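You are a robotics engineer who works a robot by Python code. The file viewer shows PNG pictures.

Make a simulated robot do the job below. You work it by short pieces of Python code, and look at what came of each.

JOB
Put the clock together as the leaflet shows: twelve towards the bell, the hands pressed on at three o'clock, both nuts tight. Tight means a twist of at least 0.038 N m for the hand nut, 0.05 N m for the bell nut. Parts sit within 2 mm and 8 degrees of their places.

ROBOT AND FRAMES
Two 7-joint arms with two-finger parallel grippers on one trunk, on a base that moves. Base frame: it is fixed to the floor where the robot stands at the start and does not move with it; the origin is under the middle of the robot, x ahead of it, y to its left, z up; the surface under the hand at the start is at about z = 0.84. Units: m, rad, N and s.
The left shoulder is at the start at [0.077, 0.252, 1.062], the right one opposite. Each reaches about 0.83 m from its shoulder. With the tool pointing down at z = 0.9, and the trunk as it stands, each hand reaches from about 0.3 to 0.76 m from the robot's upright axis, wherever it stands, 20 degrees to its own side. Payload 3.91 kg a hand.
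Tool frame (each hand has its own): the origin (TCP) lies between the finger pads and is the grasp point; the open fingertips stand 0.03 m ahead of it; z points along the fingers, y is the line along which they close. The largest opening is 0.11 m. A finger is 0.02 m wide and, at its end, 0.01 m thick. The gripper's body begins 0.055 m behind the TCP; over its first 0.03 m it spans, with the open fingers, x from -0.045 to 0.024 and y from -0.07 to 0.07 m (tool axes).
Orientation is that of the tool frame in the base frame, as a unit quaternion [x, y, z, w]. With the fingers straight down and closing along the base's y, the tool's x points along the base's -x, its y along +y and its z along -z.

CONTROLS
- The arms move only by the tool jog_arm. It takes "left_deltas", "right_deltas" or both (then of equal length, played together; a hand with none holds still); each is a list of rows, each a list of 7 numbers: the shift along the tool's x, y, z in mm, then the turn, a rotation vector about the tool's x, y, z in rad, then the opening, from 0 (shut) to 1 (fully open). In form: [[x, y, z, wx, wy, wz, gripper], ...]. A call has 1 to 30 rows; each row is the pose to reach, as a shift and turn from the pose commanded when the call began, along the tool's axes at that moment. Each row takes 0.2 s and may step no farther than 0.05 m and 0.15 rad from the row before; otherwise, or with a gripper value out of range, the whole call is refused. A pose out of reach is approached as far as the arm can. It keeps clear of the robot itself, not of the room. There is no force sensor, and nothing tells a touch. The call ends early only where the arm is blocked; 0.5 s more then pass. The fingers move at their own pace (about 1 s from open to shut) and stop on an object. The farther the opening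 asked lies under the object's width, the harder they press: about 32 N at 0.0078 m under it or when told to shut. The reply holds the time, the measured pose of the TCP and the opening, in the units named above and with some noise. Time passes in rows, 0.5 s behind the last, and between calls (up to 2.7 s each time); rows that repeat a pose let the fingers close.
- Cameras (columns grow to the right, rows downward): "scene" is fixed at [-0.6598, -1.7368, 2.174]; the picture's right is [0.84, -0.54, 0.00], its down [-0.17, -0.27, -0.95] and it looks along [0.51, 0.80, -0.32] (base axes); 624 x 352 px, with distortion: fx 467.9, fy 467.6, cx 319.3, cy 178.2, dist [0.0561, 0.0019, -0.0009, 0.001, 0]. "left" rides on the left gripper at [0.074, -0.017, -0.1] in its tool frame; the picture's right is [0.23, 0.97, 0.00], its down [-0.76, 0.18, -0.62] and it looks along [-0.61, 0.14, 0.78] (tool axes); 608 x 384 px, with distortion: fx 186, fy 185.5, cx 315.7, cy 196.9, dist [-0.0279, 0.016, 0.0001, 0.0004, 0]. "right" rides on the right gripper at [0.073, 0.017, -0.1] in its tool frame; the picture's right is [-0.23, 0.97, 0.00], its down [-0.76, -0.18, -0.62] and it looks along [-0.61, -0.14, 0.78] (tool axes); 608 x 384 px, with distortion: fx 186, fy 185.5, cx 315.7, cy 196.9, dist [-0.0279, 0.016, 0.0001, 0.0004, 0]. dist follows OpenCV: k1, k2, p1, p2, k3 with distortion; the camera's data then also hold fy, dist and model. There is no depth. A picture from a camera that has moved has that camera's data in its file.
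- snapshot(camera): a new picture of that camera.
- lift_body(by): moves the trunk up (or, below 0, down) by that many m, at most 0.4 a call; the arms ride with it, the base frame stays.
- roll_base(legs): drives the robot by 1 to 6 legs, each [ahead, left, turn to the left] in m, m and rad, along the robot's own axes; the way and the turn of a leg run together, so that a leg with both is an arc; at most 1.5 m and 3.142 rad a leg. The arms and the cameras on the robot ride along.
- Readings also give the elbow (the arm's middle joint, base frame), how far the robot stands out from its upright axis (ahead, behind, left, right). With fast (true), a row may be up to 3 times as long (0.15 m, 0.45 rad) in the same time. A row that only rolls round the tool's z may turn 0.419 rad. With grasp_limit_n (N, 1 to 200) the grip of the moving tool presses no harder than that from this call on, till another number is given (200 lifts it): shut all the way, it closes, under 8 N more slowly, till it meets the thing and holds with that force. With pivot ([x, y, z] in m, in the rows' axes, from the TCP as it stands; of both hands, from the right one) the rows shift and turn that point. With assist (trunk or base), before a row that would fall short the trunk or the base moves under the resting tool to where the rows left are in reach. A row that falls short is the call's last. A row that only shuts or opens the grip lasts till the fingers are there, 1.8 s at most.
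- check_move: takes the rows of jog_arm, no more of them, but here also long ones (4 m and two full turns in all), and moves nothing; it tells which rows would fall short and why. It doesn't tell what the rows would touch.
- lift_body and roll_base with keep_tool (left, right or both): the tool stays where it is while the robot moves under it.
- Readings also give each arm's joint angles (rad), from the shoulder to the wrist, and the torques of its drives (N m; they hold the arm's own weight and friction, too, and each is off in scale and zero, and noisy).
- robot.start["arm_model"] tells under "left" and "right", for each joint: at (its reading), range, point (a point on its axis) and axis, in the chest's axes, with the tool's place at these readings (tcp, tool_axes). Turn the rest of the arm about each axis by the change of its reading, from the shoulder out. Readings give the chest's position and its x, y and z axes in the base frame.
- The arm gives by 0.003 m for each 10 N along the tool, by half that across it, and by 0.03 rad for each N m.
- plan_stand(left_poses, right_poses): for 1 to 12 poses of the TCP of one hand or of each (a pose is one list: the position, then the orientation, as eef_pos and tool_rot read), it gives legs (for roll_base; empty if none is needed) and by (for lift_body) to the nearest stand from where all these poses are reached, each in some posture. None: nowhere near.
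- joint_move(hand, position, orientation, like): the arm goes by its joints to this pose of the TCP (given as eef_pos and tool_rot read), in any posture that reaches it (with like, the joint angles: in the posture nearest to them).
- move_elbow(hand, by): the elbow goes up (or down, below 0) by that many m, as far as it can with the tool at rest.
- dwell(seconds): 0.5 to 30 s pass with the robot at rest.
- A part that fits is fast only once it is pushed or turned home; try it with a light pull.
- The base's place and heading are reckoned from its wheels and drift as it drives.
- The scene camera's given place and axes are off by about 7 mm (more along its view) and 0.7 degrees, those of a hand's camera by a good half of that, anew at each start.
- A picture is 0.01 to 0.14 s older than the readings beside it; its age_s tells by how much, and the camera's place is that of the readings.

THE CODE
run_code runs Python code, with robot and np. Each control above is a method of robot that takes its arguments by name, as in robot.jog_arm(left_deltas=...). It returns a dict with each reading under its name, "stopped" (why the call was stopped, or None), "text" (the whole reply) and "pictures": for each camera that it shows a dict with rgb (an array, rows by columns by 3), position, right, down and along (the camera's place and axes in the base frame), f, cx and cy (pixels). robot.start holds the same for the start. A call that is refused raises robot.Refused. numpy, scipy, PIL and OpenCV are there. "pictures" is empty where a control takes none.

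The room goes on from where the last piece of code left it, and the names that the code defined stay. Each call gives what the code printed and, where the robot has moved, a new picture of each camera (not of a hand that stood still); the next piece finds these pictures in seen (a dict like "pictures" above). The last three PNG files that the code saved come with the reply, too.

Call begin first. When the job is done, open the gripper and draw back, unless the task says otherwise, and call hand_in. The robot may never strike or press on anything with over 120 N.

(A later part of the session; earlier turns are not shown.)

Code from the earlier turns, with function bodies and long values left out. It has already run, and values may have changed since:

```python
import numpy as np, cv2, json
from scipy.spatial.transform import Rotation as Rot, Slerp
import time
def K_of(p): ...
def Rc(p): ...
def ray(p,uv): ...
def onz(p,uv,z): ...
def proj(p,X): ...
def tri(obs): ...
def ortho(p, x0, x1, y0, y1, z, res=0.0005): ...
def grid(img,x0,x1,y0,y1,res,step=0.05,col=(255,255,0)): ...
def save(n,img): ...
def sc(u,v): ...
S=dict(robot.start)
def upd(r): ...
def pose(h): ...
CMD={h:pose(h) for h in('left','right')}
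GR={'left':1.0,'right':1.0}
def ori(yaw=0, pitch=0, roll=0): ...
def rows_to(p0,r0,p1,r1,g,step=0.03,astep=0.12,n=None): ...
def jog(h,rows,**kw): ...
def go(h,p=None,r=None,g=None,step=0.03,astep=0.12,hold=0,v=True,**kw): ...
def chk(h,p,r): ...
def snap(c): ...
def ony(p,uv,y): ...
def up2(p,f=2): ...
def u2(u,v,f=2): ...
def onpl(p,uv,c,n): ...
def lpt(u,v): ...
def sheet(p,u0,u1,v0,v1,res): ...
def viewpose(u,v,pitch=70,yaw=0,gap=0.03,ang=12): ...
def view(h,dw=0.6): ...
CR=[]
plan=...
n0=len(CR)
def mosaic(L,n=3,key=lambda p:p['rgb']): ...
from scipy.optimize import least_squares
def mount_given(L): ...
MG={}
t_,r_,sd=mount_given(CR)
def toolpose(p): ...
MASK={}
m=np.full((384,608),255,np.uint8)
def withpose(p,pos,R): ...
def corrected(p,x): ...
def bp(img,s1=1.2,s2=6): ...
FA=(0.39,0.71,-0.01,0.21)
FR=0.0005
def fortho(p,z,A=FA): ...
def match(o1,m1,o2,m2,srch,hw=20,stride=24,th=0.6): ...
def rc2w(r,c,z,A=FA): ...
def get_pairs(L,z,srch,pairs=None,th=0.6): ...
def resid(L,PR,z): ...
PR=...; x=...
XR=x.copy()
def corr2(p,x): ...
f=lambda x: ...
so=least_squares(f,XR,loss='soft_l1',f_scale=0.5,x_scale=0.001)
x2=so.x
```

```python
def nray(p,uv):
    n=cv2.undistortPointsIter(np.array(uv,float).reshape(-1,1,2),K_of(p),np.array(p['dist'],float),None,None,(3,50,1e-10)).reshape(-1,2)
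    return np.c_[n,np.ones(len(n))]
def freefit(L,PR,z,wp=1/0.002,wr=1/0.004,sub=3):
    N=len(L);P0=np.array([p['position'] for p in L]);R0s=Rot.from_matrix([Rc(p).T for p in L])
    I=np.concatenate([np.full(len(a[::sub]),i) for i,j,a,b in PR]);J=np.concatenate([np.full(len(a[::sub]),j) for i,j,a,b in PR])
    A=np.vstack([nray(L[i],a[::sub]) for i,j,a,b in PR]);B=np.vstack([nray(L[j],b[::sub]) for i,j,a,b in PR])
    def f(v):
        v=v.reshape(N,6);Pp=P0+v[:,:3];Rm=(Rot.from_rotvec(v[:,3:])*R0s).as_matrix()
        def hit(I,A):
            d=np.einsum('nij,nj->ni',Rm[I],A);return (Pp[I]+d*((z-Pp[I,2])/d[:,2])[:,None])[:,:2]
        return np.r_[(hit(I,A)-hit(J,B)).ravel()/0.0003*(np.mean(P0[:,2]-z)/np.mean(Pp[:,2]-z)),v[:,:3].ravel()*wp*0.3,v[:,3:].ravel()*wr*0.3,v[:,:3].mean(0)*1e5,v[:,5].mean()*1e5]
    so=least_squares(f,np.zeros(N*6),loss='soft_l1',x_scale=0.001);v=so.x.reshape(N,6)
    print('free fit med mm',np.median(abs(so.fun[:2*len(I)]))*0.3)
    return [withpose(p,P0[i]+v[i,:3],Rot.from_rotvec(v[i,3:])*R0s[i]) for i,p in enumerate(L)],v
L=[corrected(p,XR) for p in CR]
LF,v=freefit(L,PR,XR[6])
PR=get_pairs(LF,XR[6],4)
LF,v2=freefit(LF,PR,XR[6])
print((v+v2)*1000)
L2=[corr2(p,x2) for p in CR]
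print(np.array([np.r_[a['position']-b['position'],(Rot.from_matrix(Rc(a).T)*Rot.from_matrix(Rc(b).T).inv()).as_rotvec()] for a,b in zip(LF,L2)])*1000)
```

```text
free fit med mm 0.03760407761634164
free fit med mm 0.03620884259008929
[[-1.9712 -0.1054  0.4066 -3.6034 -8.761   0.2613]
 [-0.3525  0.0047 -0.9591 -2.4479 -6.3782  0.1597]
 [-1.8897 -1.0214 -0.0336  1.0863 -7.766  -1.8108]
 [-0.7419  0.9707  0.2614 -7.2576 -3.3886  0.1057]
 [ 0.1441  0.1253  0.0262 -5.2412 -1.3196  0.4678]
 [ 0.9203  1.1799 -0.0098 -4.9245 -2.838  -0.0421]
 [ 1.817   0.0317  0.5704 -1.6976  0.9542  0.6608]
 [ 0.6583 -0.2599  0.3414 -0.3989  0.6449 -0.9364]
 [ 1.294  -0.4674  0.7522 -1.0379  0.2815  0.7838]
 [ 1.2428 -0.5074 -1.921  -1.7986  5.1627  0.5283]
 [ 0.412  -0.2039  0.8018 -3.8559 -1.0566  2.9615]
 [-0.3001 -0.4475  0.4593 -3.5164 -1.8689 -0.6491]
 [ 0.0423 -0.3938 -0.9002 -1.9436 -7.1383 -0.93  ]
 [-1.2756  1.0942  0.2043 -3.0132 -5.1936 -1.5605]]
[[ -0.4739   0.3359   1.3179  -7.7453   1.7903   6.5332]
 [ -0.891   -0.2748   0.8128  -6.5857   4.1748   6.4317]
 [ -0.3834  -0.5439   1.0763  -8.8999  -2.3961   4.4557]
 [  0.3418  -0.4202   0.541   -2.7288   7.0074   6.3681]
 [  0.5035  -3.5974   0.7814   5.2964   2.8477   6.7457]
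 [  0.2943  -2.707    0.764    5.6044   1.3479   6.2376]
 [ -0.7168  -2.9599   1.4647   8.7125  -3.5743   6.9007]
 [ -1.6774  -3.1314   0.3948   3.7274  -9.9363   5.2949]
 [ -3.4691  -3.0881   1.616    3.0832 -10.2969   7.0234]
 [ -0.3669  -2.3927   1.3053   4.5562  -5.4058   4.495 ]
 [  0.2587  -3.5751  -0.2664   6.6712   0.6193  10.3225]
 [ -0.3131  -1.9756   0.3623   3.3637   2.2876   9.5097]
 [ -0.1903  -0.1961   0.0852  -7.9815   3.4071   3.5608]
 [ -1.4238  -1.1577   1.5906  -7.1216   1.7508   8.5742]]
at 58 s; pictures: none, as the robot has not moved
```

```python
def handeye(LF,Ts,Rs,h,z,fixworld=False,v=True):
    t,r=MG[h];Pc=np.array([p['position'] for p in LF]);Rcs=Rot.from_matrix([Rc(p).T for p in LF]);c0=np.array([0.55,0.08,z])
    Ts=np.array(Ts)
    def parts(x):
        W=Rot.from_rotvec(x[9:12]);Pw=c0+x[6:9]+(1+x[12])*W.apply(Pc-c0);Rw=W*Rcs
        Rt=Rw*(r*Rot.from_rotvec(x[3:6])).inv();Tt=Pw-Rt.apply(t+x[:3])
        return Tt-Ts,(Rt*Rs.inv()).as_rotvec()
    def f(x):
        a,b=parts(x);return np.r_[a.ravel()/0.0006,b.ravel()/0.0015,x[:3]/0.01,(x[12]/1e-5 if fixworld else 0)]
    so=least_squares(f,np.zeros(13),x_scale=0.001);a,b=parts(so.x)
    sd=np.sqrt(np.diag(np.linalg.inv(so.jac.T@so.jac)))
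    print('mount',so.x[:6]*1000,'world',so.x[6:]*1000);print(' sd',sd*1000);print(' rms',a.std(0)*1000,b.std(0)*1000)
    if v: print(np.c_[a,b]*1000)
    return so.x
Tr=[p['tcp'] for p in CR];Rr=Rot.from_quat([p['q'] for p in CR])
Rk=Rot.concatenate([toolpose(p)[1] for p in CR]);Tk=[p['position']-R.apply(MG['right'][0]) for p,R in zip(CR,Rk)]
xa=handeye(LF,Tr,Rr,'right',XR[6]);xb=handeye(LF,Tk,Rk,'right',XR[6]);xc=handeye(LF,Tr,Rk,'right',XR[6],v=False)
```

```text
mount [ 4.9686 -3.6941 -9.8858  4.4965  0.3234 -3.8164] world [-0.8193  0.877   0.3816  2.1557  2.7946  0.3143 -5.7133]
 sd [0.3357 0.2469 0.8556 0.4437 1.2168 1.388  0.1996 0.1953 1.0422 0.4279 0.4434 1.7935 4.7357]
 rms [0.5306 0.522  0.512 ] [1.6155 1.1471 0.7896]
[[-0.4643 -0.2464  0.3909 -1.0431 -1.7582 -1.2514]
 [ 0.6369  0.1782 -0.6493 -0.7899  0.2936 -1.2059]
 [-0.5633 -0.0415  0.4002 -0.8697  0.817  -0.4148]
 [-0.4154  0.2058  0.5496 -2.6106 -0.5638 -0.7862]
 [-0.3708 -0.4423  0.12   -0.4562  0.9855 -0.6285]
 [ 0.7619  0.4776 -0.4118  0.1695  1.0679  0.322 ]
 [ 0.7348  0.1066  0.461   0.6464  0.9373  0.2253]
 [-0.3774  0.6879  0.1907 -1.3882 -0.3843  0.8345]
 [ 0.469   0.1271  0.1612 -2.4054 -0.797   1.3284]
 [-0.0313  0.1173 -1.4079  2.416   1.8978  0.1386]
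 [-0.0199 -0.7528  0.1454  2.7774 -1.1328  0.1853]
 [-0.7733 -1.0631  0.3028  0.8759 -1.2844  0.2565]
 [ 0.7192 -0.3232 -0.2803  1.9725 -1.5832 -0.0408]
 [-0.3061  0.9688  0.0276  0.8232  1.2039  1.3391]]
mount [  5.0094  -2.883  -10.9464   3.933   -2.2739  -0.81  ] world [ 0.2889  1.8308  2.0861  1.3101  2.9641 -3.7849 -7.6052]
 sd [0.3356 0.2475 0.8555 0.4437 1.2166 1.3881 0.1994 0.1948 1.0422 0.4279 0.4432 1.7935 4.7357]
 rms [0.6529 0.4384 0.5289] [0.9616 1.3382 0.913 ]
[[ 0.1767  0.4484  0.3789 -0.763  -1.5583  0.0684]
 [-0.7739  0.074   0.3727  0.3993  0.8238 -0.0362]
 [ 1.166  -0.3452  0.7582  0.8206 -0.5824 -2.0012]
 [-0.3208  0.7034  0.0734 -1.8662  1.4948 -0.0848]
 [ 0.1071 -1.0606  0.1519  0.312   0.1191  0.2715]
 [ 0.2716 -0.2373 -0.5158  0.6248 -1.3911 -0.2363]
 [ 0.0817  0.3677  0.6068  1.5392 -0.1702  0.4513]
 [ 0.424   0.0058 -0.4953 -0.6352 -0.6461 -1.1573]
 [-1.1455 -0.2496  0.1519 -1.2746 -1.0064  0.5663]
 [ 0.3779  0.3281  0.3774 -0.382   3.8917  0.6518]
 [-0.0478 -0.3763 -0.8779  1.6755 -0.7941  2.0234]
 [ 0.4943  0.4824 -0.7619  0.1131 -0.4354  0.6135]
 [ 0.4812 -0.0636 -0.6624 -0.4172  0.0656 -0.8159]
 [-1.2926 -0.0772  0.4421 -0.1536  0.1092 -0.3118]]
mount [ 4.929  -3.4767 -9.8184  3.9735 -1.9075 -1.2241] world [-0.8127  0.6987  0.3553  1.3254  2.9072 -3.2193 -5.7697]
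 sd [0.3355 0.2474 0.8555 0.4437 1.2166 1.3882 0.1996 0.195  1.0422 0.4279 0.4433 1.7936 4.7357]
 rms [0.532  0.5421 0.5197] [0.9652 1.3349 0.9221]
at 58 s; pictures: none, as the robot has not moved
```

```python
cm=[([0.55,0.08,1.05],ori(0)),([0.55,0.08,0.96],ori(0)),([0.52,0.08,0.96],ori(40)),([0.55,0.06,0.97],ori(-45)),([0.55,0.05,0.96],ori(-90)),([0.55,0.05,1.04],ori(-90)),([0.52,0.06,0.97],ori(-135)),([0.50,0.06,0.97],ori(-180)),([0.50,0.06,1.04],ori(-180)),([0.52,0.07,1.0],ori(-180,25)),([0.56,0.05,0.99],ori(-90,-20)),([0.55,0.08,0.99],ori(-90,0,25)),([0.58,0.09,0.99],ori(0,20)),([0.55,0.09,0.99],ori(0,0,25))]
Tc=[np.array(a) for a,b in cm];Rcm=Rot.concatenate([b for a,b in cm])
xd=handeye(LF,Tc,Rcm,'right',XR[6])
Tm=(np.array(Tc)+np.array(Tr)+np.array(Tk))/3
Rm=Rot.concatenate([Rot.concatenate([Rr[i],Rk[i],Rcm[i]]).mean() for i in range(14)])
xe=handeye(LF,Tm,Rm,'right',XR[6])
print((np.array(Tr)-Tc)*1000)
```

```text
mount [  4.6727  -3.1792 -10.9665   4.0655  -1.4197  -0.7378] world [-0.5266  0.489   1.2915 -0.1765  2.9687 -2.8425 -6.1411]
 sd [0.3356 0.2472 0.8555 0.4435 1.2166 1.3881 0.1994 0.1944 1.0423 0.4279 0.4429 1.7936 4.7357]
 rms [0.4977 0.4292 0.5302] [2.2383 2.001  1.9604]
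[[ 0.0929  0.6432  0.4482  0.1801 -1.0429 -0.9048]
 [-0.2234  0.8547 -1.2527  0.4401  1.0081 -0.8654]
 [ 0.244   0.0281 -0.2979  3.115  -0.5883  2.241 ]
 [ 0.2304 -0.5063  0.8912 -3.0241 -0.4535 -0.9354]
 [-0.253  -0.0832 -0.0106 -0.8313  0.1874  2.5415]
 [-1.3021  0.7243 -0.4787 -1.6235 -1.1411  3.494 ]
 [ 0.5733 -0.2912 -0.0908  0.0988  3.6466  1.054 ]
 [ 0.1658 -0.1468  0.4428  2.709  -0.7664 -0.8235]
 [ 0.4242 -0.2459  0.3833  1.691  -1.1745 -0.3274]
 [-0.3776  0.1774 -0.604  -2.8224  0.8026 -3.0696]
 [-0.1961 -0.2666  0.067   4.5321 -4.0535 -2.8108]
 [ 0.2664 -0.146  -0.0264 -1.376  -1.8305  2.1894]
 [-0.4081 -0.5708 -0.0461  0.0072  2.4477  0.2925]
 [ 0.7634 -0.1708  0.5747 -2.6729  3.2225 -1.8906]]
mount [  4.8835  -3.2519 -10.5985   4.165   -1.1237  -1.788 ] world [-0.3523  1.0653  1.2522  1.0966  2.9098 -2.1046 -6.4878]
 sd [0.3356 0.2472 0.8555 0.4436 1.2167 1.3881 0.1994 0.1948 1.0422 0.4279 0.4432 1.7935 4.7357]
 rms [0.1975 0.2879 0.3539] [1.1532 1.1704 0.6448]
[[-0.0647  0.2818  0.4058 -0.5419 -1.4531 -0.6956]
 [-0.12    0.369  -0.5098  0.0165  0.7085 -0.7021]
 [ 0.2824 -0.1194  0.2867  1.0222 -0.1188 -0.0586]
 [-0.1685  0.1343  0.5048 -2.5003  0.1594 -0.6022]
 [-0.1722 -0.5288  0.0872 -0.3253  0.4303  0.7281]
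 [-0.0895  0.3215 -0.4687 -0.2766 -0.4885  1.1929]
 [ 0.4633  0.0611  0.3258  0.7617  1.4713  0.5772]
 [ 0.0707  0.1824  0.0462  0.2286 -0.5987 -0.3824]
 [-0.0841 -0.1227  0.2322 -0.6629 -0.9924  0.5221]
 [-0.01    0.2073 -0.545  -0.2627  2.1985 -0.7599]
 [-0.0883 -0.4657 -0.2216  2.9957 -1.993  -0.2013]
 [-0.0045 -0.2418 -0.1618 -0.1292 -1.1844  1.0196]
 [ 0.264  -0.3188 -0.3299  0.5208  0.3095 -0.1868]
 [-0.2787  0.2399  0.3481 -0.6671  1.5127 -0.2872]]
[[ 0.5  1.1  0.4]
 [-0.9  1.1 -0.3]
 [ 0.5  0.5 -0.4]
 [ 0.8 -0.6  0.6]
 [ 0.2  0.2  0.1]
 [-2.  -0.1  0.2]
 [-0.4 -0.8 -0.3]
 [ 0.  -1.2  0.5]
 [-0.6 -0.9  0.5]
 [-0.4 -0.3  1.1]
 [-0.1 -0.1  0. ]
 [ 0.5  0.7  0. ]
 [-1.6  0.2  0.6]
 [ 1.  -1.3  0.9]]
at 58 s; pictures: none, as the robot has not moved
```

```python
def go(h,p=None,r=None,g=None,step=0.03,astep=0.12,hold=0,v=True,contact=False,**kw):
    p0,r0=CMD[h]
    p=p0.copy() if p is None else np.array(p,float); r=r0 if r is None else r; g=GR[h] if g is None else g
    rows=rows_to(p0,r0,p,r,g,step,astep)
    if len(rows)+hold>30:
        sl=Slerp([0,1],Rot.concatenate([r0,r]))
        res=go(h,(p0+p)/2,sl(0.5),g,step,astep,0,False,contact,**kw)
        if res['stopped'] or res.get('short'): return res
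        return go(h,p,r,g,step,astep,hold,v,contact,**kw)
    rows+= [rows[-1]]*hold
    res=jog(h,rows,**kw)
    pm,rm=pose(h)
    e=np.linalg.norm(pm-p); ea=(rm*r.inv()).magnitude()
    odd=[l for l in res['text'].split('\n') if not l.startswith(('time_s','left_','right_','left joints','right joints','trunk travel','robot x','stands out','chest '))]
    if odd: print('NOTE',odd)
    res['short']=bool((e>0.005 or ea>0.04) and not contact)
    if res['stopped'] or res['short']: CMD[h]=(pm,rm); print('SHORT; command reset to reading')
    else: CMD[h]=(p,r)
    if v or res['stopped'] or e>0.004: print(h,'at',pm,'err mm',np.round((pm-p)*1000,1),'mrad',np.round((rm*r.inv()).as_rotvec()*1000),'w',S[h+'_gripper_width'])
    return res
def view(h,dw=0.6):
    r=upd(robot.dwell(seconds=dw)); p=snap(h)
    p['tcp']=np.array(r[h+'_eef_pos']);p['q']=np.array(r[h+'_tool_rot']);p['h']=h;p['j']=np.array(r[h+'_joint angles']);p['w']=r[h+'_gripper_width'];p['cmd']=CMD[h];p['tq']=np.array(r[h+'_joint torques'])
    return p
for p,a,b in zip(CR,Tc,Rcm): p['cmd']=(a,b)
go('right',[0.55,0.05,1.08],ori(0))
go('right',[0.50,-0.25,1.10],ori(0))
go('left',[0.52,0.25,1.08],ori(0))
print(S['left_joint angles'],S['left_elbow'])
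for t,r in [([0.55,0.1,1.0],ori(0)),([0.55,0.1,1.0],ori(90)),([0.55,0.1,1.0],ori(-90)),([0.55,0.1,1.0],ori(179)),([0.55,-0.1,0.98],ori(0)),([0.55,-0.1,0.98],ori(-90)),([0.55,-0.1,0.98],ori(90)),([0.53,-0.225,1.0],ori(0)),([0.69,0.34,0.88],ori(0)),([0.61,0.4,0.88],ori(0))]: print(t,chk('left',t,r))
```

```text
right at [0.5508 0.0495 1.0793] err mm [ 0.8 -0.5 -0.7] mrad [ 4. -2. -4.] w 0.1102
right at [ 0.501  -0.2497  1.0977] err mm [ 1.   0.3 -2.3] mrad [ 6. -2. -4.] w 0.1102
left at [0.5205 0.2492 1.0758] err mm [ 0.5 -0.8 -4.2] mrad [-2.  4.  2.] w 0.11
[2.649, 0.757, -1.696, 1.604, 1.958, -1.789, 0.867] [0.3057, 0.4593, 1.1897]
[0.55, 0.1, 1.0] every row is in reach
[0.55, 0.1, 1.0] every row is in reach
[0.55, 0.1, 1.0] every row is in reach
[0.55, 0.1, 1.0] left hand would fall short: row 16, 17, 18, 19, 20, 21 (row 16: joint 1, 7 at its end (1 is at the shoulder); short by 0.007 m and 0.122 rad; another posture of the arm reaches the last pose; with assist the robot looks for a place from which the rows are in reach)
[0.55, -0.1, 0.98] every row is in reach
[0.55, -0.1, 0.98] every row is in reach
[0.55, -0.1, 0.98] every row is in reach
[0.53, -0.225, 1.0] left hand would fall short: row 8, 9, 10 (row 8: the arm would meet the robot's body; short by 0.031 m and 0.0 rad; no clear posture reaches the last pose from here; it does with the base 0.071 m ahead and -0.071 to the left and the trunk moved by 0.15; with assist the robot looks for a place from which the rows are in reach)
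[0.69, 0.34, 0.88] every row is in reach
[0.61, 0.4, 0.88] every row is in reach
at 64 s; pictures: scene, right, left
```

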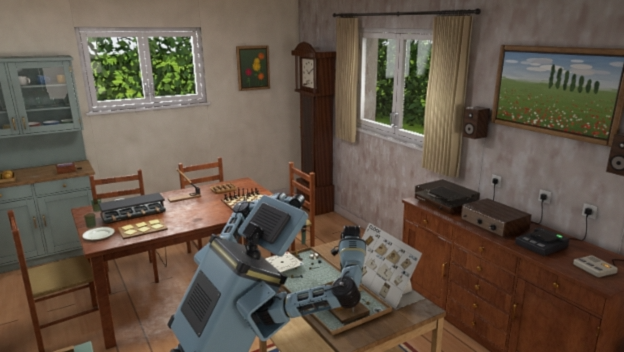

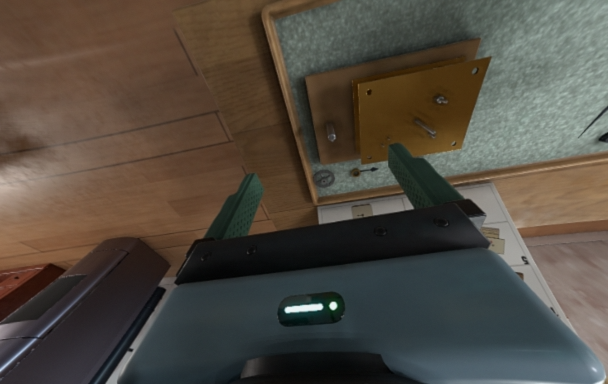

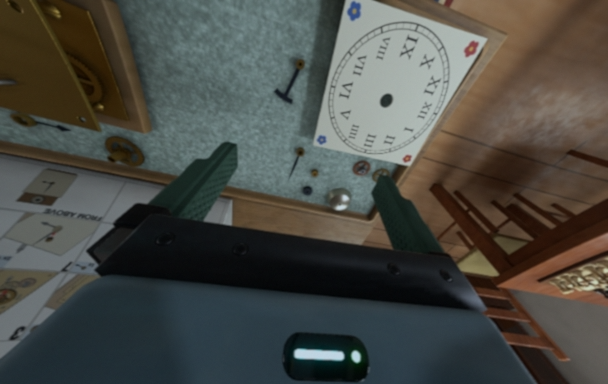

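```python
CL=[]
plan=[([0.55,0.12,1.05],ori(0)),([0.55,0.11,0.96],ori(0)),([0.54,0.12,0.97],ori(45)),([0.55,0.14,0.96],ori(90)),([0.55,0.14,1.03],ori(90)),([0.55,0.12,0.99],ori(90,-20)),([0.55,0.12,0.99],ori(90,0,-25)),([0.53,0.12,0.97],ori(120)),([0.58,0.11,0.99],ori(0,20)),([0.55,0.11,0.99],ori(0,0,-25)),([0.55,0.07,0.97],ori(-45)),([0.55,0.06,0.96],ori(-90)),([0.55,0.06,1.03],ori(-90)),([0.55,0.08,0.99],ori(-90,15,20)),([0.52,0.08,0.97],ori(-135)),([0.51,0.09,0.97],ori(-175))]
for t,r in plan:
    c=chk('left',t,r)
    if 'every' not in c: print(t,c[:150]); continue
    go('left',t,r); CL.append(view('left'))
save('a.png',mosaic(CL,4)[::2,::2])
```

```text
left at [0.551  0.1195 1.0471] err mm [ 1.  -0.5 -2.9] mrad [-2.  6.  2.] w 0.11
left at [0.5491 0.1097 0.9588] err mm [-0.9 -0.3 -1.2] mrad [-2.  4.  2.] w 0.11
left at [0.5402 0.1204 0.9692] err mm [ 0.2  0.4 -0.8] mrad [-1. -3.  5.] w 0.11
left at [0.5492 0.1396 0.9586] err mm [-0.8 -0.4 -1.4] mrad [-3.  3.  3.] w 0.11
left at [0.5496 0.1406 1.0298] err mm [-0.4  0.6 -0.2] mrad [ 0.  0. -1.] w 0.11
left at [0.5496 0.1195 0.9892] err mm [-0.4 -0.5 -0.8] mrad [-4.  3.  2.] w 0.11
left at [0.5504 0.1207 0.9884] err mm [ 0.4  0.7 -1.6] mrad [-5. -1.  2.] w 0.11
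left at [0.5307 0.1192 0.9682] err mm [ 0.7 -0.8 -1.8] mrad [2. 3. 6.] w 0.11
left at [0.5801 0.1108 0.9894] err mm [ 0.1  0.8 -0.6] mrad [-2. -1. -2.] w 0.11
left at [0.5496 0.1101 0.9887] err mm [-0.4  0.1 -1.3] mrad [-1. -3.  5.] w 0.11
left at [0.5496 0.0711 0.9672] err mm [-0.4  1.1 -2.8] mrad [-3. -1.  1.] w 0.11
left at [0.5497 0.0587 0.958 ] err mm [-0.3 -1.3 -2. ] mrad [-0.  3. -6.] w 0.11
left at [0.5503 0.0598 1.0277] err mm [ 0.3 -0.2 -2.3] mrad [-0.  6. -0.] w 0.11
left at [0.5501 0.0789 0.9879] err mm [ 0.1 -1.1 -2.1] mrad [-4. -1.  2.] w 0.11
left at [0.5192 0.0809 0.968 ] err mm [-0.8  0.9 -2. ] mrad [ 0.  0. -1.] w 0.11
left at [0.5099 0.0893 0.9691] err mm [-0.1 -0.7 -0.9] mrad [-2. -2. -3.] w 0.11
at 100 s; pictures: scene, left, a.png
```

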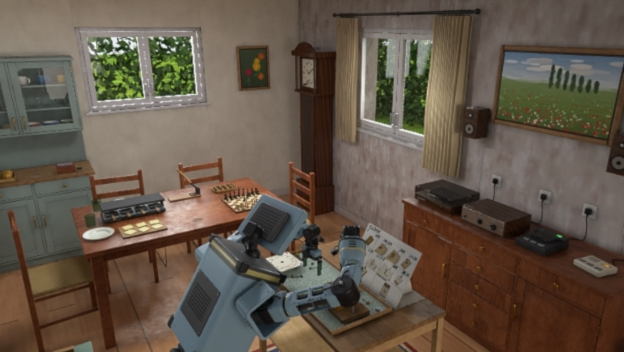

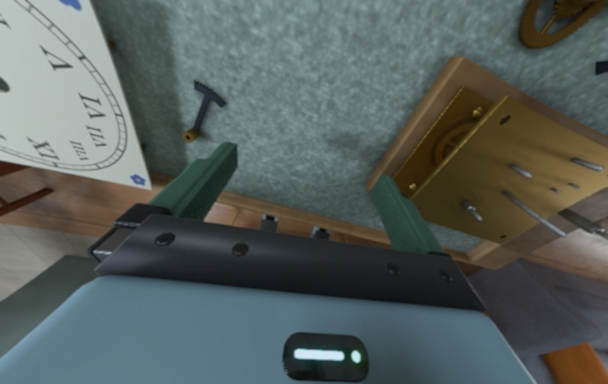

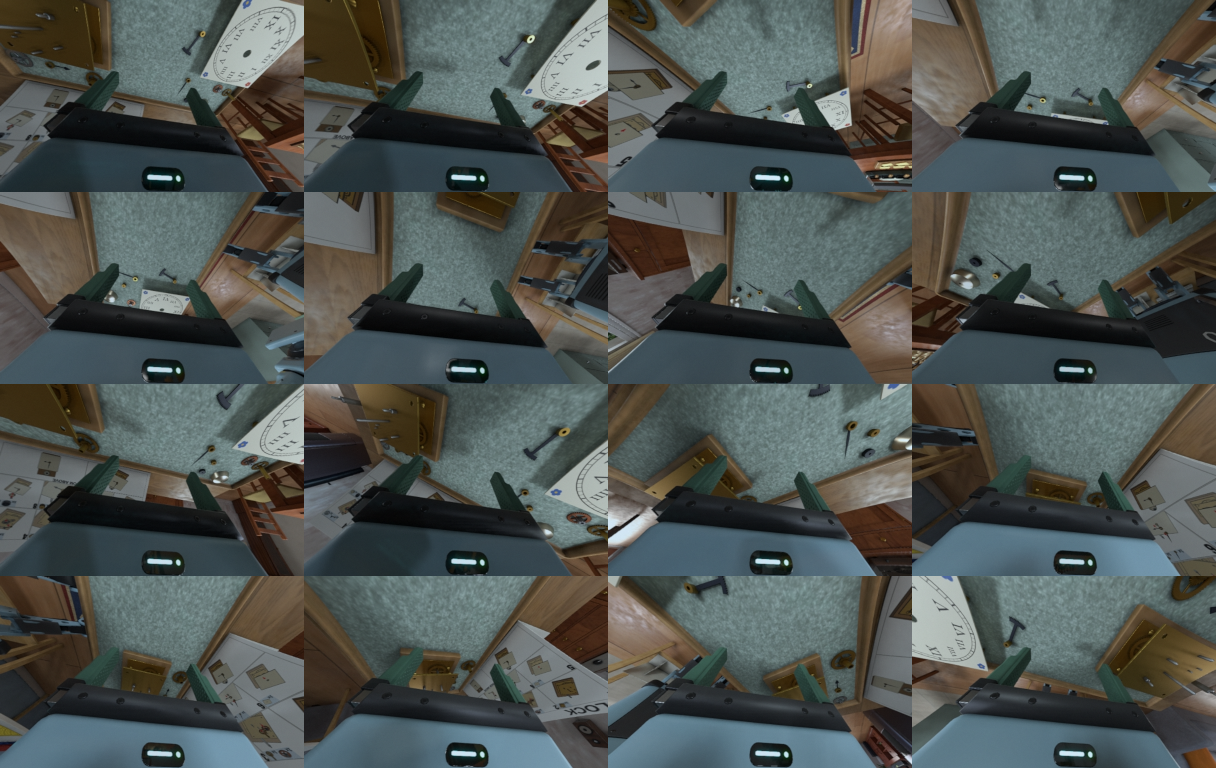

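```python
c0=np.array([0.55,0.08,XR[6]]);Wz=Rot.from_rotvec([0,0,xe[11]]);ZF=XR[6]+xe[8]
RV=[withpose(p,c0+xe[6:9]+(1+xe[12])*Wz.apply(p['position']-c0),Wz*Rot.from_matrix(Rc(p).T)) for p in LF]
MX={'right':xe[:6].copy()}
t_,r_,sd=mount_given(CL);MG['left']=(t_,r_);MX['left']=np.zeros(6)
MA=(0.37,0.74,-0.30,0.45)
def feltmask(p):
    im=cv2.GaussianBlur(p['rgb'],(0,0),1.0).astype(np.float32)+1
    r,g,b=im[...,0],im[...,1],im[...,2]
    m=(g/r>1.04)&(g/r<1.38)&(b/g>0.86)&(b/g<1.06)&(g>30)
    m=m.astype(np.uint8)*255
    body=MASK[p['h']]
    m&=body
    m=cv2.morphologyEx(m,cv2.MORPH_CLOSE,np.ones((2,2),np.uint8))
    return cv2.erode(m,np.ones((3,3),np.uint8))
_xs=np.arange(MA[1],MA[0],-FR);_ys=np.arange(MA[3],MA[2],-FR);_XX,_YY=np.meshgrid(_xs,_ys,indexing='ij')
def fo(p):
    Pw=np.c_[_XX.ravel(),_YY.ravel(),np.full(_XX.size,ZF)]
    uv=proj(p,Pw).astype(np.float32);U=uv[:,0].reshape(_XX.shape);V=uv[:,1].reshape(_XX.shape)
    c=(Pw-p['position'])@Rc(p).T;ok=((c[:,0]**2+c[:,1]**2)<4.2*c[:,2]**2).reshape(_XX.shape)
    g=cv2.remap(p['rgb'].astype(np.float32).mean(2),U,V,cv2.INTER_CUBIC);m=((cv2.remap(feltmask(p),U,V,cv2.INTER_LINEAR)>250)&ok).astype(np.float32)
    def nb(s): return cv2.GaussianBlur(g*m,(0,0),s)/(cv2.GaussianBlur(m,(0,0),s)+1e-4)
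    lo=nb(6);o=(nb(1.2)-lo)/(lo+5)*m
    Uy,Ux=np.gradient(U);Vy,Vx=np.gradient(V);w=np.abs(Ux*Vy-Uy*Vx)
    return o,m>0.5,np.clip(w,0,0.6)**2*m
MS=np.zeros(_XX.shape,np.float32);MW=np.zeros(_XX.shape,np.float32)
def addmap(p,k=1):
    global MS,MW
    o,m,w=fo(p);MS+=o*w*k;MW+=w*k
def getmap(): return MS/(MW+1e-9),MW>0.004
for p in RV: addmap(p)
def locate(p,srchs=(20,4),th=0.6,v=True,sp=0.003,sr=0.006):
    mp,mm=getmap();p0=p;R_0=Rot.from_matrix(Rc(p).T);x=np.zeros(6)
    for srch in srchs:
        o,m,w=fo(p);mt=match(o,m&(w>0.002),mp,mm,srch,hw=14,stride=14,th=th)
        if len(mt)<6: print('locate: few',len(mt));p=dict(p);p['n']=0;return p
        uv=proj(p,rc2w(mt[:,0],mt[:,1],ZF,MA));X=rc2w(mt[:,2],mt[:,3],ZF,MA)
        mk=lambda x:withpose(p0,p0['position']+x[:3],Rot.from_rotvec(x[3:])*R_0)
        f=lambda x:np.r_[(proj(mk(x),X)-uv).ravel()/0.15,x[:3]/sp,x[3:]/sr]
        so=least_squares(f,x,loss='soft_l1',x_scale=0.001);so=least_squares(f,so.x,loss='cauchy',x_scale=0.001);x=so.x;p=mk(x)
    e=np.abs(so.fun[:-6])*0.15
    sd=np.sqrt(np.diag(np.linalg.inv(so.jac.T@so.jac)))
    p['n']=len(mt);p['sd']=sd
    if v: print('loc n',len(mt),'med px %.2f'%np.median(e),'d',np.round(x*1000,1),'sd',np.round(sd*1000,2))
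    return p
def meanpose(p):
    t,r=MG[p['h']];q=p.get('raw',p);Rk=Rot.from_matrix(Rc(q).T)*r.inv();Tk=q['position']-Rk.apply(t)
    return (Tk+p['tcp']+p['cmd'][0])/3,Rot.concatenate([Rk,Rot.from_quat(p['q']),p['cmd'][1]]).mean([1,1,0.5])
def prior(p):
    t,r=MG[p['h']];x=MX[p['h']];T,R=meanpose(p)
    q=withpose(p,T+R.apply(t+x[:3]),R*r*Rot.from_rotvec(x[3:6]));q['raw']=p.get('raw',p);return q
def vtool(p):
    t,r=MG[p['h']];x=MX[p['h']];R=Rot.from_matrix(Rc(p).T)*(r*Rot.from_rotvec(x[3:6])).inv();return p['position']-R.apply(t+x[:3]),R
t0=time.time()
LV=[locate(prior(p),(30,6,3),sp=0.02,sr=0.03) for p in CL];print(time.time()-t0)
mp,mm=getmap();save('a.png',np.clip(128+mp*1200,0,255).astype(np.uint8)*mm)
mpz=[meanpose(p) for p in CL]
xl=handeye(LV,[a for a,b in mpz],Rot.concatenate([b for a,b in mpz]),'left',ZF)
```

```text
code23:24: RuntimeWarning: overflow encountered in multiply
  Uy,Ux=np.gradient(U);Vy,Vx=np.gradient(V);w=np.abs(Ux*Vy-Uy*Vx)
code23:24: RuntimeWarning: invalid value encountered in subtract
  Uy,Ux=np.gradient(U);Vy,Vx=np.gradient(V);w=np.abs(Ux*Vy-Uy*Vx)
loc n 1368 med px 0.05 d [-1.9  3.8 -3.7  7.1 -5.2  8.1] sd [0.09 0.06 0.04 0.17 0.3  0.06]
loc n 1200 med px 0.05 d [-0.3  3.7 -2.2  7.9 -3.6  8. ] sd [0.04 0.03 0.02 0.11 0.17 0.06]
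loc n 1236 med px 0.06 d [-3.3  3.  -2.   3.8  2.6  6.6] sd [0.05 0.05 0.03 0.21 0.2  0.07]
loc n 1072 med px 0.06 d [-3.5 -0.  -2.3 -0.5  3.9  6.7] sd [0.05 0.05 0.03 0.24 0.22 0.07]
loc n 1304 med px 0.06 d [-5.  -0.1 -1.7 -2.8  4.1  7.2] sd [0.09 0.09 0.04 0.31 0.3  0.08]
loc n 1128 med px 0.04 d [-5.  -0.1 -1.7 -4.2  5.6  3.7] sd [0.06 0.07 0.02 0.26 0.2  0.07]
loc n 1295 med px 0.07 d [-3.   0.5 -3.7 -5.5  4.5  6.1] sd [0.06 0.06 0.03 0.26 0.22 0.07]
loc n 1256 med px 0.07 d [-3.9 -1.3 -1.8 -4.9  4.5  7.1] sd [0.05 0.04 0.02 0.18 0.2  0.05]
loc n 1128 med px 0.06 d [ 0.2  3.3 -2.4  4.9 -3.4  9.4] sd [0.05 0.03 0.05 0.11 0.26 0.06]
loc n 1207 med px 0.06 d [-0.3  2.2 -3.8  8.   0.5  6.7] sd [0.05 0.04 0.03 0.14 0.22 0.06]
loc n 1488 med px 0.05 d [ 1.3  2.4 -2.4  3.6 -9.   8.7] sd [0.04 0.02 0.02 0.1  0.16 0.03]
loc n 886 med px 0.03 d [  2.2   0.4  -1.6  -0.7 -12.4   7.4] sd [0.04 0.07 0.02 0.31 0.19 0.06]
loc n 1075 med px 0.04 d [  1.5   0.7  -2.1  -0.7 -14.5   8. ] sd [0.08 0.1  0.03 0.36 0.26 0.06]
loc n 911 med px 0.03 d [  2.9  -0.1  -1.5  -4.8 -10.6  10.7] sd [0.04 0.05 0.04 0.25 0.17 0.08]
loc n 1150 med px 0.04 d [ 1.4 -2.  -1.8 -6.6 -9.3  8.3] sd [0.04 0.04 0.02 0.15 0.16 0.05]
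loc n 1003 med px 0.04 d [  0.1  -2.   -1.6 -10.8  -3.9   7.3] sd [0.05 0.04 0.02 0.15 0.22 0.05]
32.714826583862305
code23:56: RuntimeWarning: invalid value encountered in cast
  mp,mm=getmap();save('a.png',np.clip(128+mp*1200,0,255).astype(np.uint8)*mm)
mount [ 0.447   3.0635  1.754  -1.6571 11.8137 -1.1713] world [ 0.1114 -0.2516 -1.6603  1.4909  4.0972  0.7162  8.5253]
 sd [0.2863 0.1909 0.8389 0.3844 1.1838 1.4453 0.1786 0.2004 1.064  0.4014 0.3993 1.8195 4.9243]
 rms [0.407  0.2935 0.3571] [1.0068 0.9217 0.7011]
[[-0.6458  0.2354 -0.619  -0.0777 -1.4376  0.554 ]
 [ 0.4639  0.3007 -0.0234  0.7695  0.1075  0.4228]
 [-0.2117  0.2606  0.0677 -0.5774  0.2881 -0.9643]
 [ 0.7826 -0.086  -0.4033  1.2945 -0.6477 -0.8584]
 [-0.5192 -0.5341  0.6277 -0.9655 -0.5255 -0.3228]
 [-0.4603  0.0324  0.1664 -2.3382 -1.2989 -0.3254]
 [-0.0447 -0.0162 -0.4519 -0.1762 -0.1033 -0.5404]
 [-0.2464  0.0438  0.114   1.194   1.2882 -0.5043]
 [ 0.3077 -0.2606 -0.1894  1.1525  0.3429 -0.6703]
 [ 0.5213  0.1155 -0.2854  0.8294  0.7685  0.0384]
 [-0.1414 -0.4506 -0.1651 -1.2336  0.9075  1.1478]
 [-0.0425 -0.1622  0.3716  0.4713  0.3093 -0.1777]
 [-0.3101  0.1274  0.5022  0.5026 -1.7155  0.394 ]
 [ 0.1045 -0.1803 -0.3334 -0.8033 -0.1778  1.5575]
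 [-0.1135 -0.1276  0.2359  0.8117  1.0863  0.7247]
 [ 0.5554  0.7018  0.3855 -0.6647  1.2688 -0.2334]]
at 100 s; pictures: a.png
```

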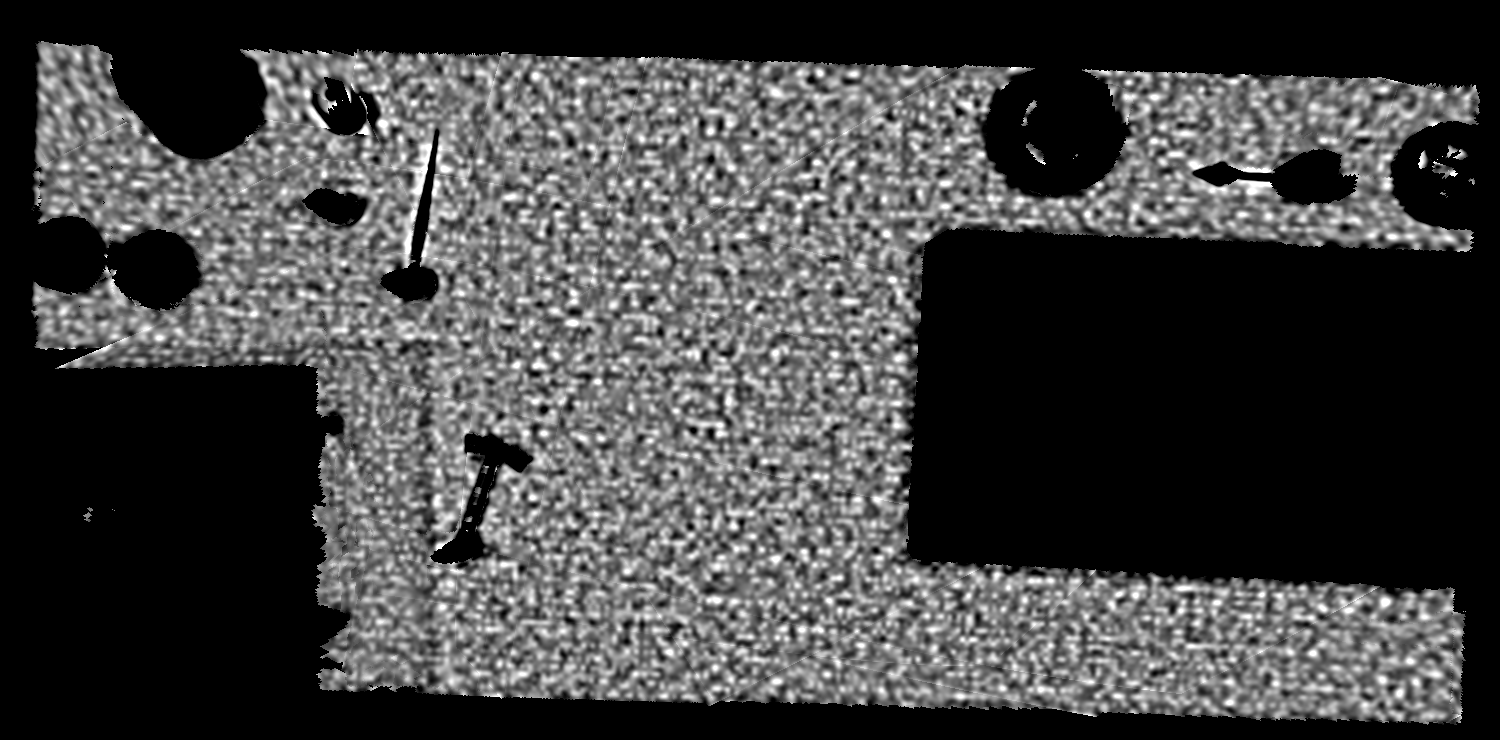

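```python
MX['left']=xl[:6].copy()
def fo(p):
    Pw=np.c_[_XX.ravel(),_YY.ravel(),np.full(_XX.size,ZF)]
    c=(Pw-p['position'])@Rc(p).T;ok=(((c[:,0]**2+c[:,1]**2)<4.2*c[:,2]**2)&(c[:,2]>0))
    uv=np.full((len(Pw),2),-50,np.float32);uv[ok]=proj(p,Pw[ok]);ok=ok.reshape(_XX.shape)
    U=np.ascontiguousarray(uv[:,0].reshape(_XX.shape));V=np.ascontiguousarray(uv[:,1].reshape(_XX.shape))
    g=cv2.remap(p['rgb'].astype(np.float32).mean(2),U,V,cv2.INTER_CUBIC);m=((cv2.remap(feltmask(p),U,V,cv2.INTER_LINEAR)>250)&ok).astype(np.float32)
    def nb(s): return cv2.GaussianBlur(g*m,(0,0),s)/(cv2.GaussianBlur(m,(0,0),s)+1e-4)
    lo=nb(6);o=(nb(1.2)-lo)/(lo+5)*m
    Uy,Ux=np.gradient(U);Vy,Vx=np.gradient(V);w=np.abs(Ux*Vy-Uy*Vx)
    m=cv2.erode(m,np.ones((3,3),np.uint8))
    return np.clip(o,-0.2,0.2),m>0.5,np.clip(w,0,0.6)**2*m
MS[:]=0;MW[:]=0
for p in RV: addmap(p)
SL=[]
plan=[([0.55,0.2,1.0],ori(-90)),([0.62,0.27,0.97],ori(-90)),([0.66,0.28,0.95],ori(0)),([0.64,0.36,0.96],ori(0)),([0.70,0.35,0.96],ori(0,-15)),([0.64,0.37,0.96],ori(60)),([0.62,0.30,0.96],ori(90)),([0.50,0.21,0.95],ori(90)),([0.52,0.20,0.95],ori(0))]
for t,r in plan:
    c=chk('left',t,r)
    if 'every' not in c: print(t,c[:150]); continue
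    go('left',t,r); SL.append(view('left'))
save('a.png',mosaic(SL,3,lambda p:p['rgb'][:270]))
```

```text
left at [0.5502 0.2001 0.9988] err mm [ 0.2  0.1 -1.2] mrad [-8.  3.  4.] w 0.11
left at [0.6186 0.271  0.969 ] err mm [-1.4  1.  -1. ] mrad [-3. -0. -3.] w 0.11
left at [0.6604 0.2798 0.9471] err mm [ 0.4 -0.2 -2.9] mrad [-4.  4.  2.] w 0.11
left at [0.638  0.36   0.9573] err mm [-2.   0.  -2.7] mrad [-4.  4.  0.] w 0.11
[0.7, 0.35, 0.96] left hand would fall short: row 2 (row 2: the arm is stretched; short by 0.024 m and 0.105 rad; no clear posture reaches the last pose from here; it d
left at [0.6384 0.371  0.9576] err mm [-1.6  1.  -2.4] mrad [-5.  1.  7.] w 0.11
left at [0.6198 0.2998 0.9584] err mm [-0.2 -0.2 -1.6] mrad [ 3. -0.  3.] w 0.11
left at [0.5    0.2109 0.9472] err mm [ 0.   0.9 -2.8] mrad [ 4. -4.  0.] w 0.11
left at [0.5201 0.1988 0.9476] err mm [ 0.1 -1.2 -2.4] mrad [-4.  2.  2.] w 0.11
at 121 s; pictures: scene, left, a.png
```

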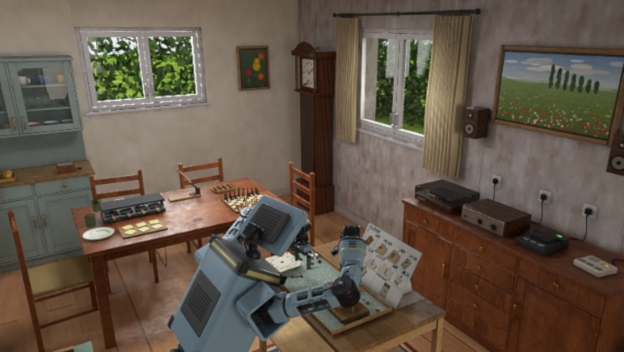

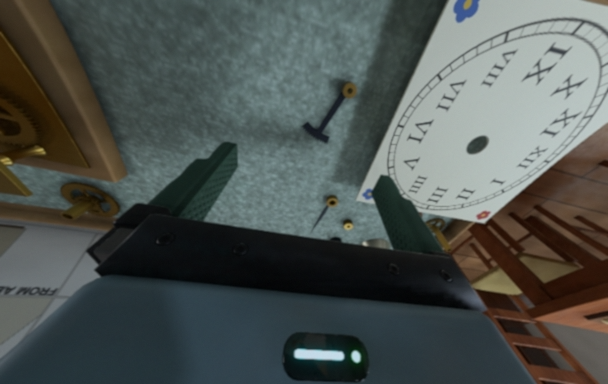

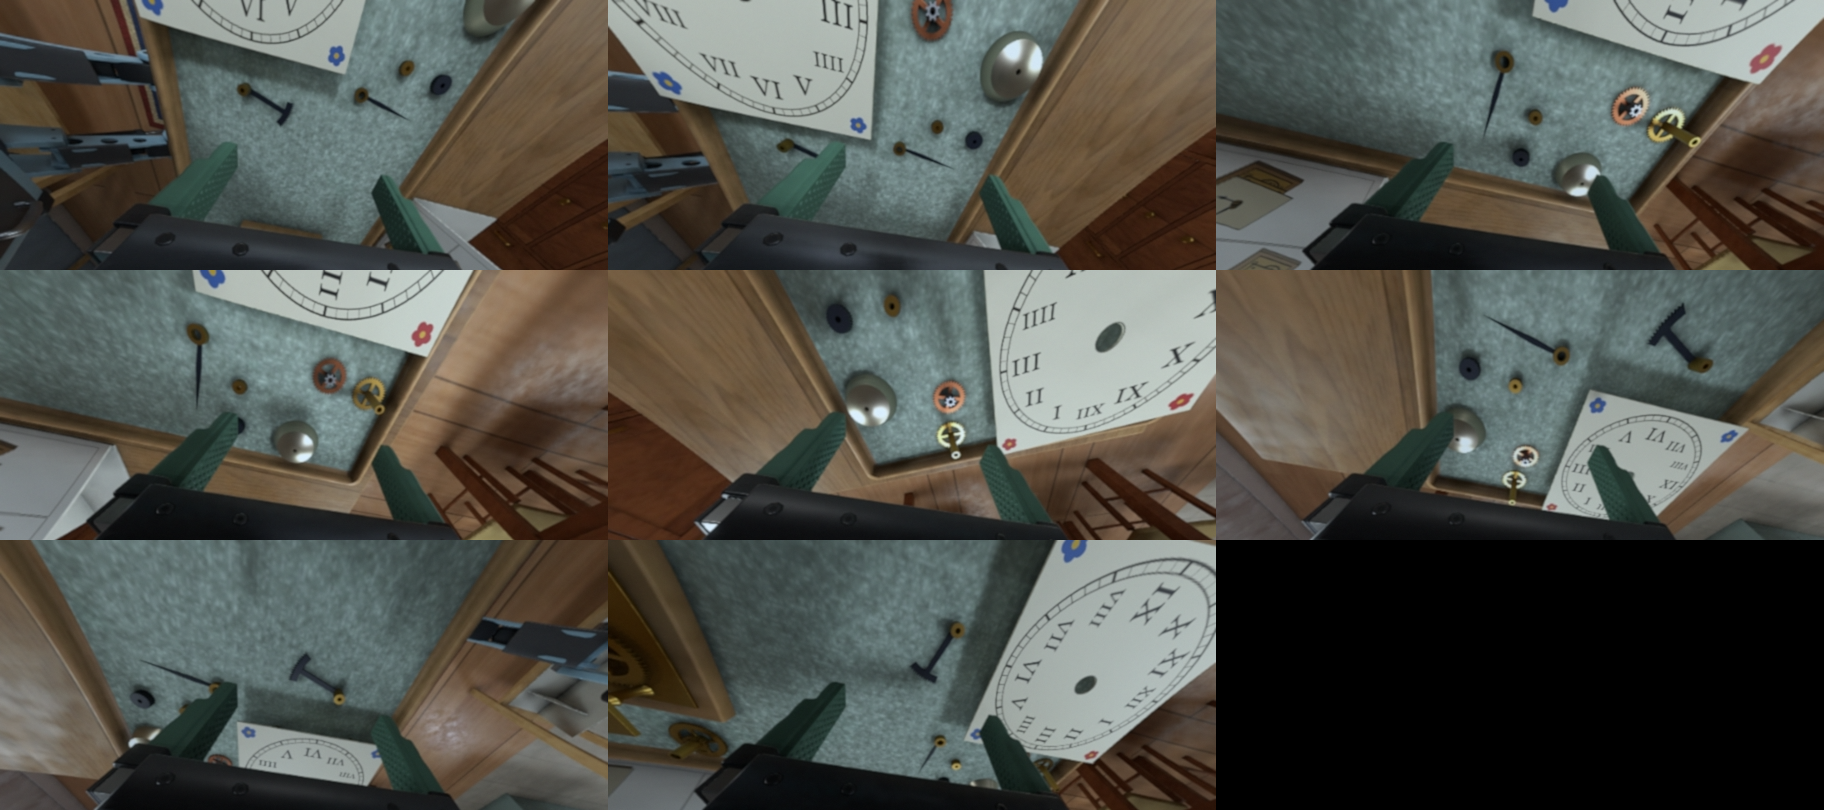

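```python
go('left',[0.55,0.28,1.05],ori(0))
SR=[]
plan=[([0.55,-0.22,1.03],ori(0)),([0.60,-0.11,1.025],ori(0)),([0.54,-0.06,1.025],ori(0,15)),([0.55,-0.11,1.025],ori(-90)),([0.55,-0.19,1.025],ori(-90)),([0.52,-0.12,1.025],ori(-180)),([0.58,-0.2,1.025],ori(-180)),([0.54,-0.12,1.025],ori(-270)),([0.60,-0.18,1.025],ori(-270))]
for t,r in plan:
    c=chk('right',t,r)
    if 'every' not in c: print(t,c[:150]); continue
    go('right',t,r); SR.append(view('right'))
save('a.png',mosaic(SR,3,lambda p:p['rgb'][:270]))
```

```text
left at [0.5494 0.2801 1.0477] err mm [-0.6  0.1 -2.3] mrad [-4.  4.  2.] w 0.11
right at [ 0.5498 -0.2194  1.0283] err mm [-0.2  0.6 -1.7] mrad [ 6. -2. -4.] w 0.1102
right at [ 0.6007 -0.1105  1.0248] err mm [ 0.7 -0.5 -0.2] mrad [ 4.  0. -4.] w 0.1102
right at [ 0.5391 -0.0612  1.0241] err mm [-0.9 -1.2 -0.9] mrad [ 3. -3. -6.] w 0.1102
right at [ 0.5505 -0.1093  1.0244] err mm [ 0.5  0.7 -0.6] mrad [ 3. -3.  3.] w 0.1102
right at [ 0.5501 -0.1902  1.0243] err mm [ 0.1 -0.2 -0.7] mrad [ 6. -6.  6.] w 0.1102
right at [ 0.519  -0.1202  1.025 ] err mm [-1.  -0.2  0. ] mrad [-4. -4. -4.] w 0.1102
right at [ 0.5798 -0.1987  1.0249] err mm [-0.2  1.3 -0.1] mrad [-0.  4. -2.] w 0.1102
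right at [ 0.5406 -0.1196  1.0259] err mm [0.6 0.4 0.9] mrad [ 0. -0. -0.] w 0.1102
right at [ 0.6008 -0.1797  1.0235] err mm [ 0.8  0.3 -1.5] mrad [1. 1. 3.] w 0.1102
at 145 s; pictures: scene, right, left, a.png
```

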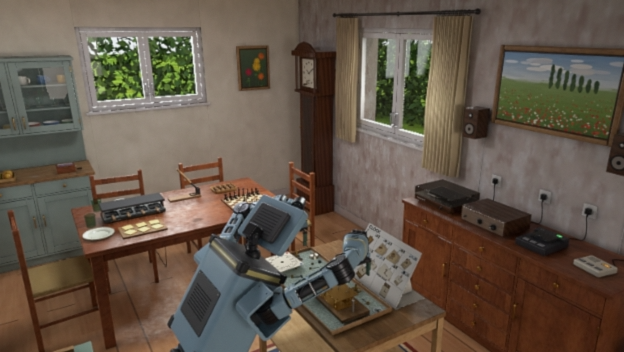

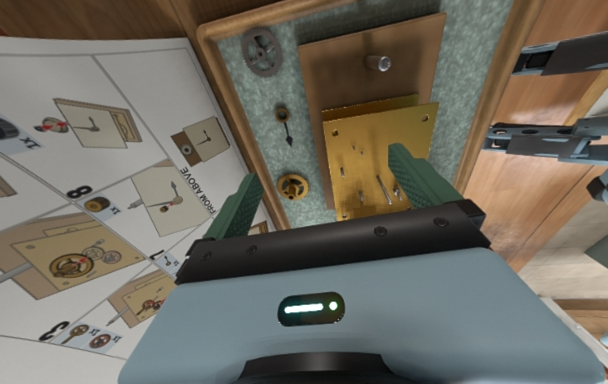

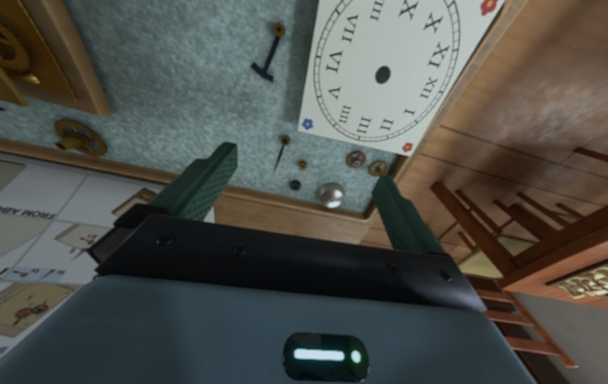

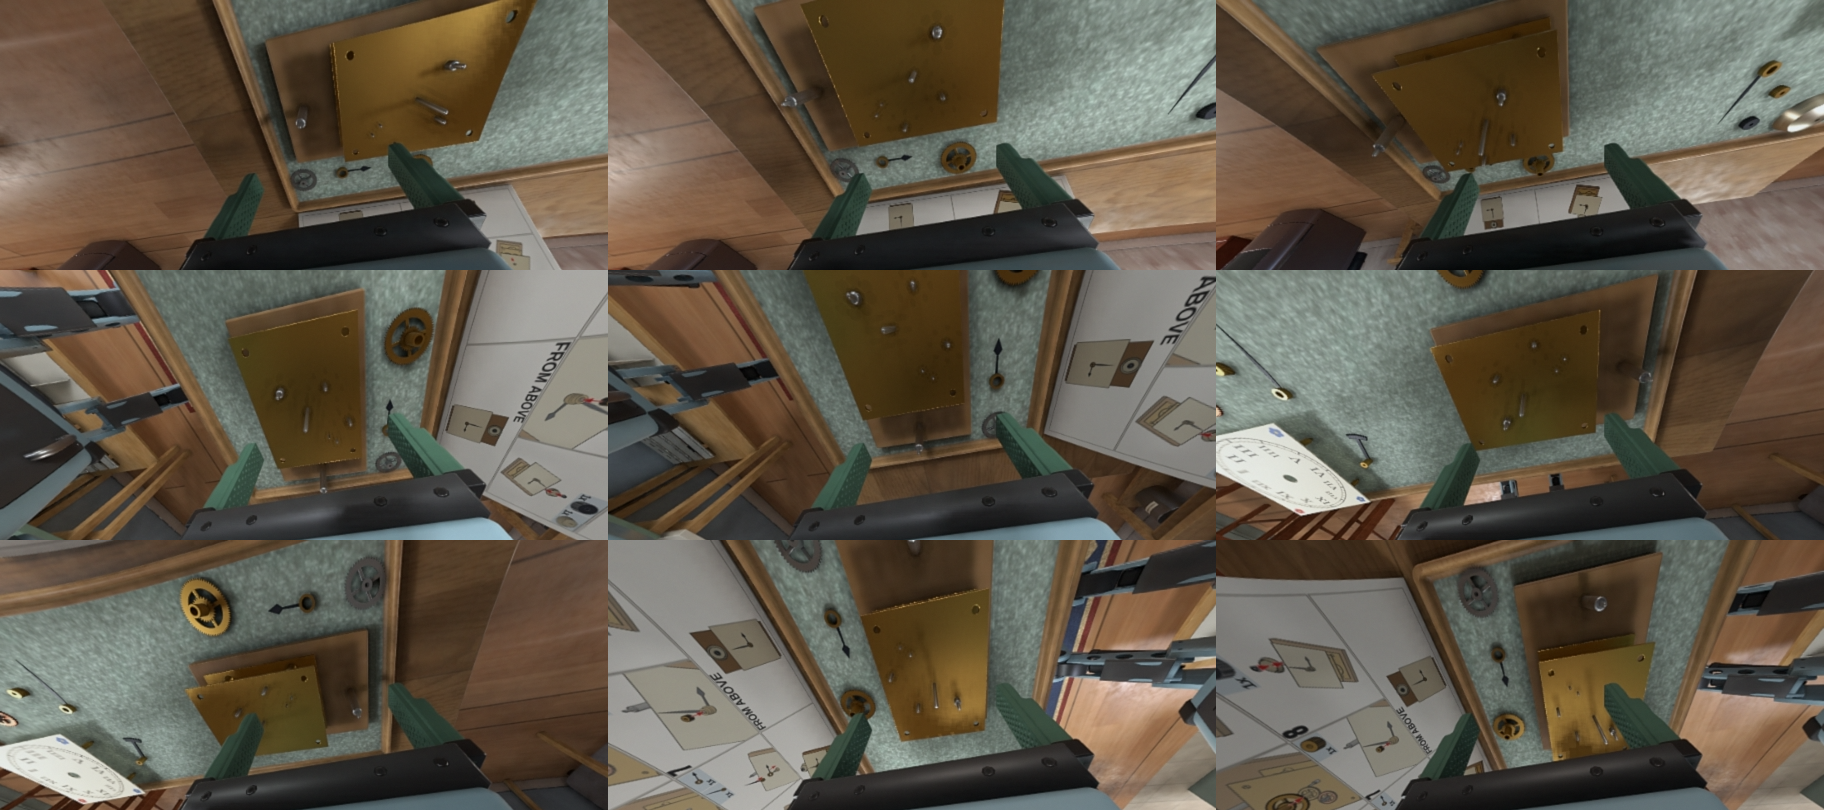

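```python
t0=time.time()
SLV=[locate(prior(p),(20,4)) for p in SL];SRV=[locate(prior(p),(20,4)) for p in SR]
for p in RV+LV: p.setdefault('raw',p)
for a,b in zip(RV,CR): a['raw']=b; a['cmd']=b['cmd']
ALL=RV+LV+SLV+SRV
def rebuild(L):
    MS[:]=0;MW[:]=0;O=[]
    for p in L:
        o,m,w=fo(p);k=1 if p['h']=='right' else 0.5
        MS[:]+=o*w*k;MW[:]+=w*k;O.append((o,m&(w>0.002)))
    return O
O=rebuild(ALL);mp,mm=getmap()
OB=[]
for i,(p,(o,m)) in enumerate(zip(ALL,O)):
    mt=match(mp,mm,o,m,4,hw=14,stride=18,th=0.6)
    OB.append(np.c_[np.full(len(mt),i),mt[:,0]*10000+mt[:,1],nray(p,proj(p,rc2w(mt[:,2],mt[:,3],ZF,MA)))])
OB=np.vstack(OB);print(len(OB),time.time()-t0)
```

```text
loc n 1175 med px 0.05 d [-0.9 -0.7 -0.9 -1.  -3.3  0.9] sd [0.08 0.06 0.04 0.23 0.26 0.1 ]
loc n 651 med px 0.06 d [-2.1 -1.2 -0.5  3.  -2.7  3.2] sd [0.06 0.09 0.08 0.42 0.23 0.11]
loc n 605 med px 0.11 d [ 0.2 -0.7  0.  -0.8  2.   0.4] sd [0.11 0.05 0.04 0.21 0.56 0.09]
loc n 503 med px 0.10 d [ 0.2 -2.   0.2  1.2  1.1  1.5] sd [0.11 0.06 0.06 0.27 0.48 0.11]
loc n 202 med px 0.09 d [ -2.5  -3.1  -0.9   6.8 -12.6   3. ] sd [0.33 0.24 0.1  1.12 1.55 0.31]
loc n 536 med px 0.07 d [-1.8 -0.6 -0.3 -1.  -3.   1.5] sd [0.07 0.1  0.05 0.45 0.33 0.08]
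loc n 735 med px 0.05 d [-0.9 -0.  -0.7 -1.8 -4.2 -0.5] sd [0.04 0.08 0.02 0.39 0.17 0.06]
loc n 868 med px 0.06 d [ 0.4 -1.4  0.   0.6 -0.3  1.2] sd [0.05 0.04 0.04 0.17 0.25 0.08]
loc n 519 med px 0.04 d [ 0.5  2.3  0.9 -3.4  0.2  0.1] sd [0.15 0.09 0.08 0.23 0.35 0.18]
loc n 773 med px 0.04 d [-1.1  2.1  1.1 -4.2 -0.9 -0.5] sd [0.1  0.05 0.06 0.17 0.29 0.09]
loc n 885 med px 0.03 d [-0.7  1.7  0.2 -2.5 -2.9 -1.5] sd [0.07 0.05 0.07 0.2  0.25 0.07]
loc n 266 med px 0.05 d [-2.3 -1.1  0.9  7.3 -8.1 -2.7] sd [0.18 0.23 0.06 0.76 0.56 0.13]
loc n 238 med px 0.10 d [ 0.1 -0.9  0.2  8.9 -1.1 -4.5] sd [0.3  0.29 0.07 0.98 0.87 0.14]
loc n 1266 med px 0.05 d [-0.6  1.4  0.3 -2.  -2.6  0.4] sd [0.07 0.04 0.05 0.14 0.18 0.07]
loc n 1133 med px 0.06 d [-0.4  1.5  1.6 -1.3 -2.1  1. ] sd [0.07 0.04 0.07 0.15 0.21 0.06]
loc n 257 med px 0.10 d [-0.7  1.5  0.5 -1.3 -4.8 -4.8] sd [0.26 0.17 0.07 0.56 0.75 0.19]
loc n 204 med px 0.08 d [ 0.2  0.8 -0.8  4.   1.3 -2.9] sd [0.35 0.25 0.11 0.82 0.95 0.31]
27165 48.092204332351685
at 145 s; pictures: none, as the robot has not moved
```

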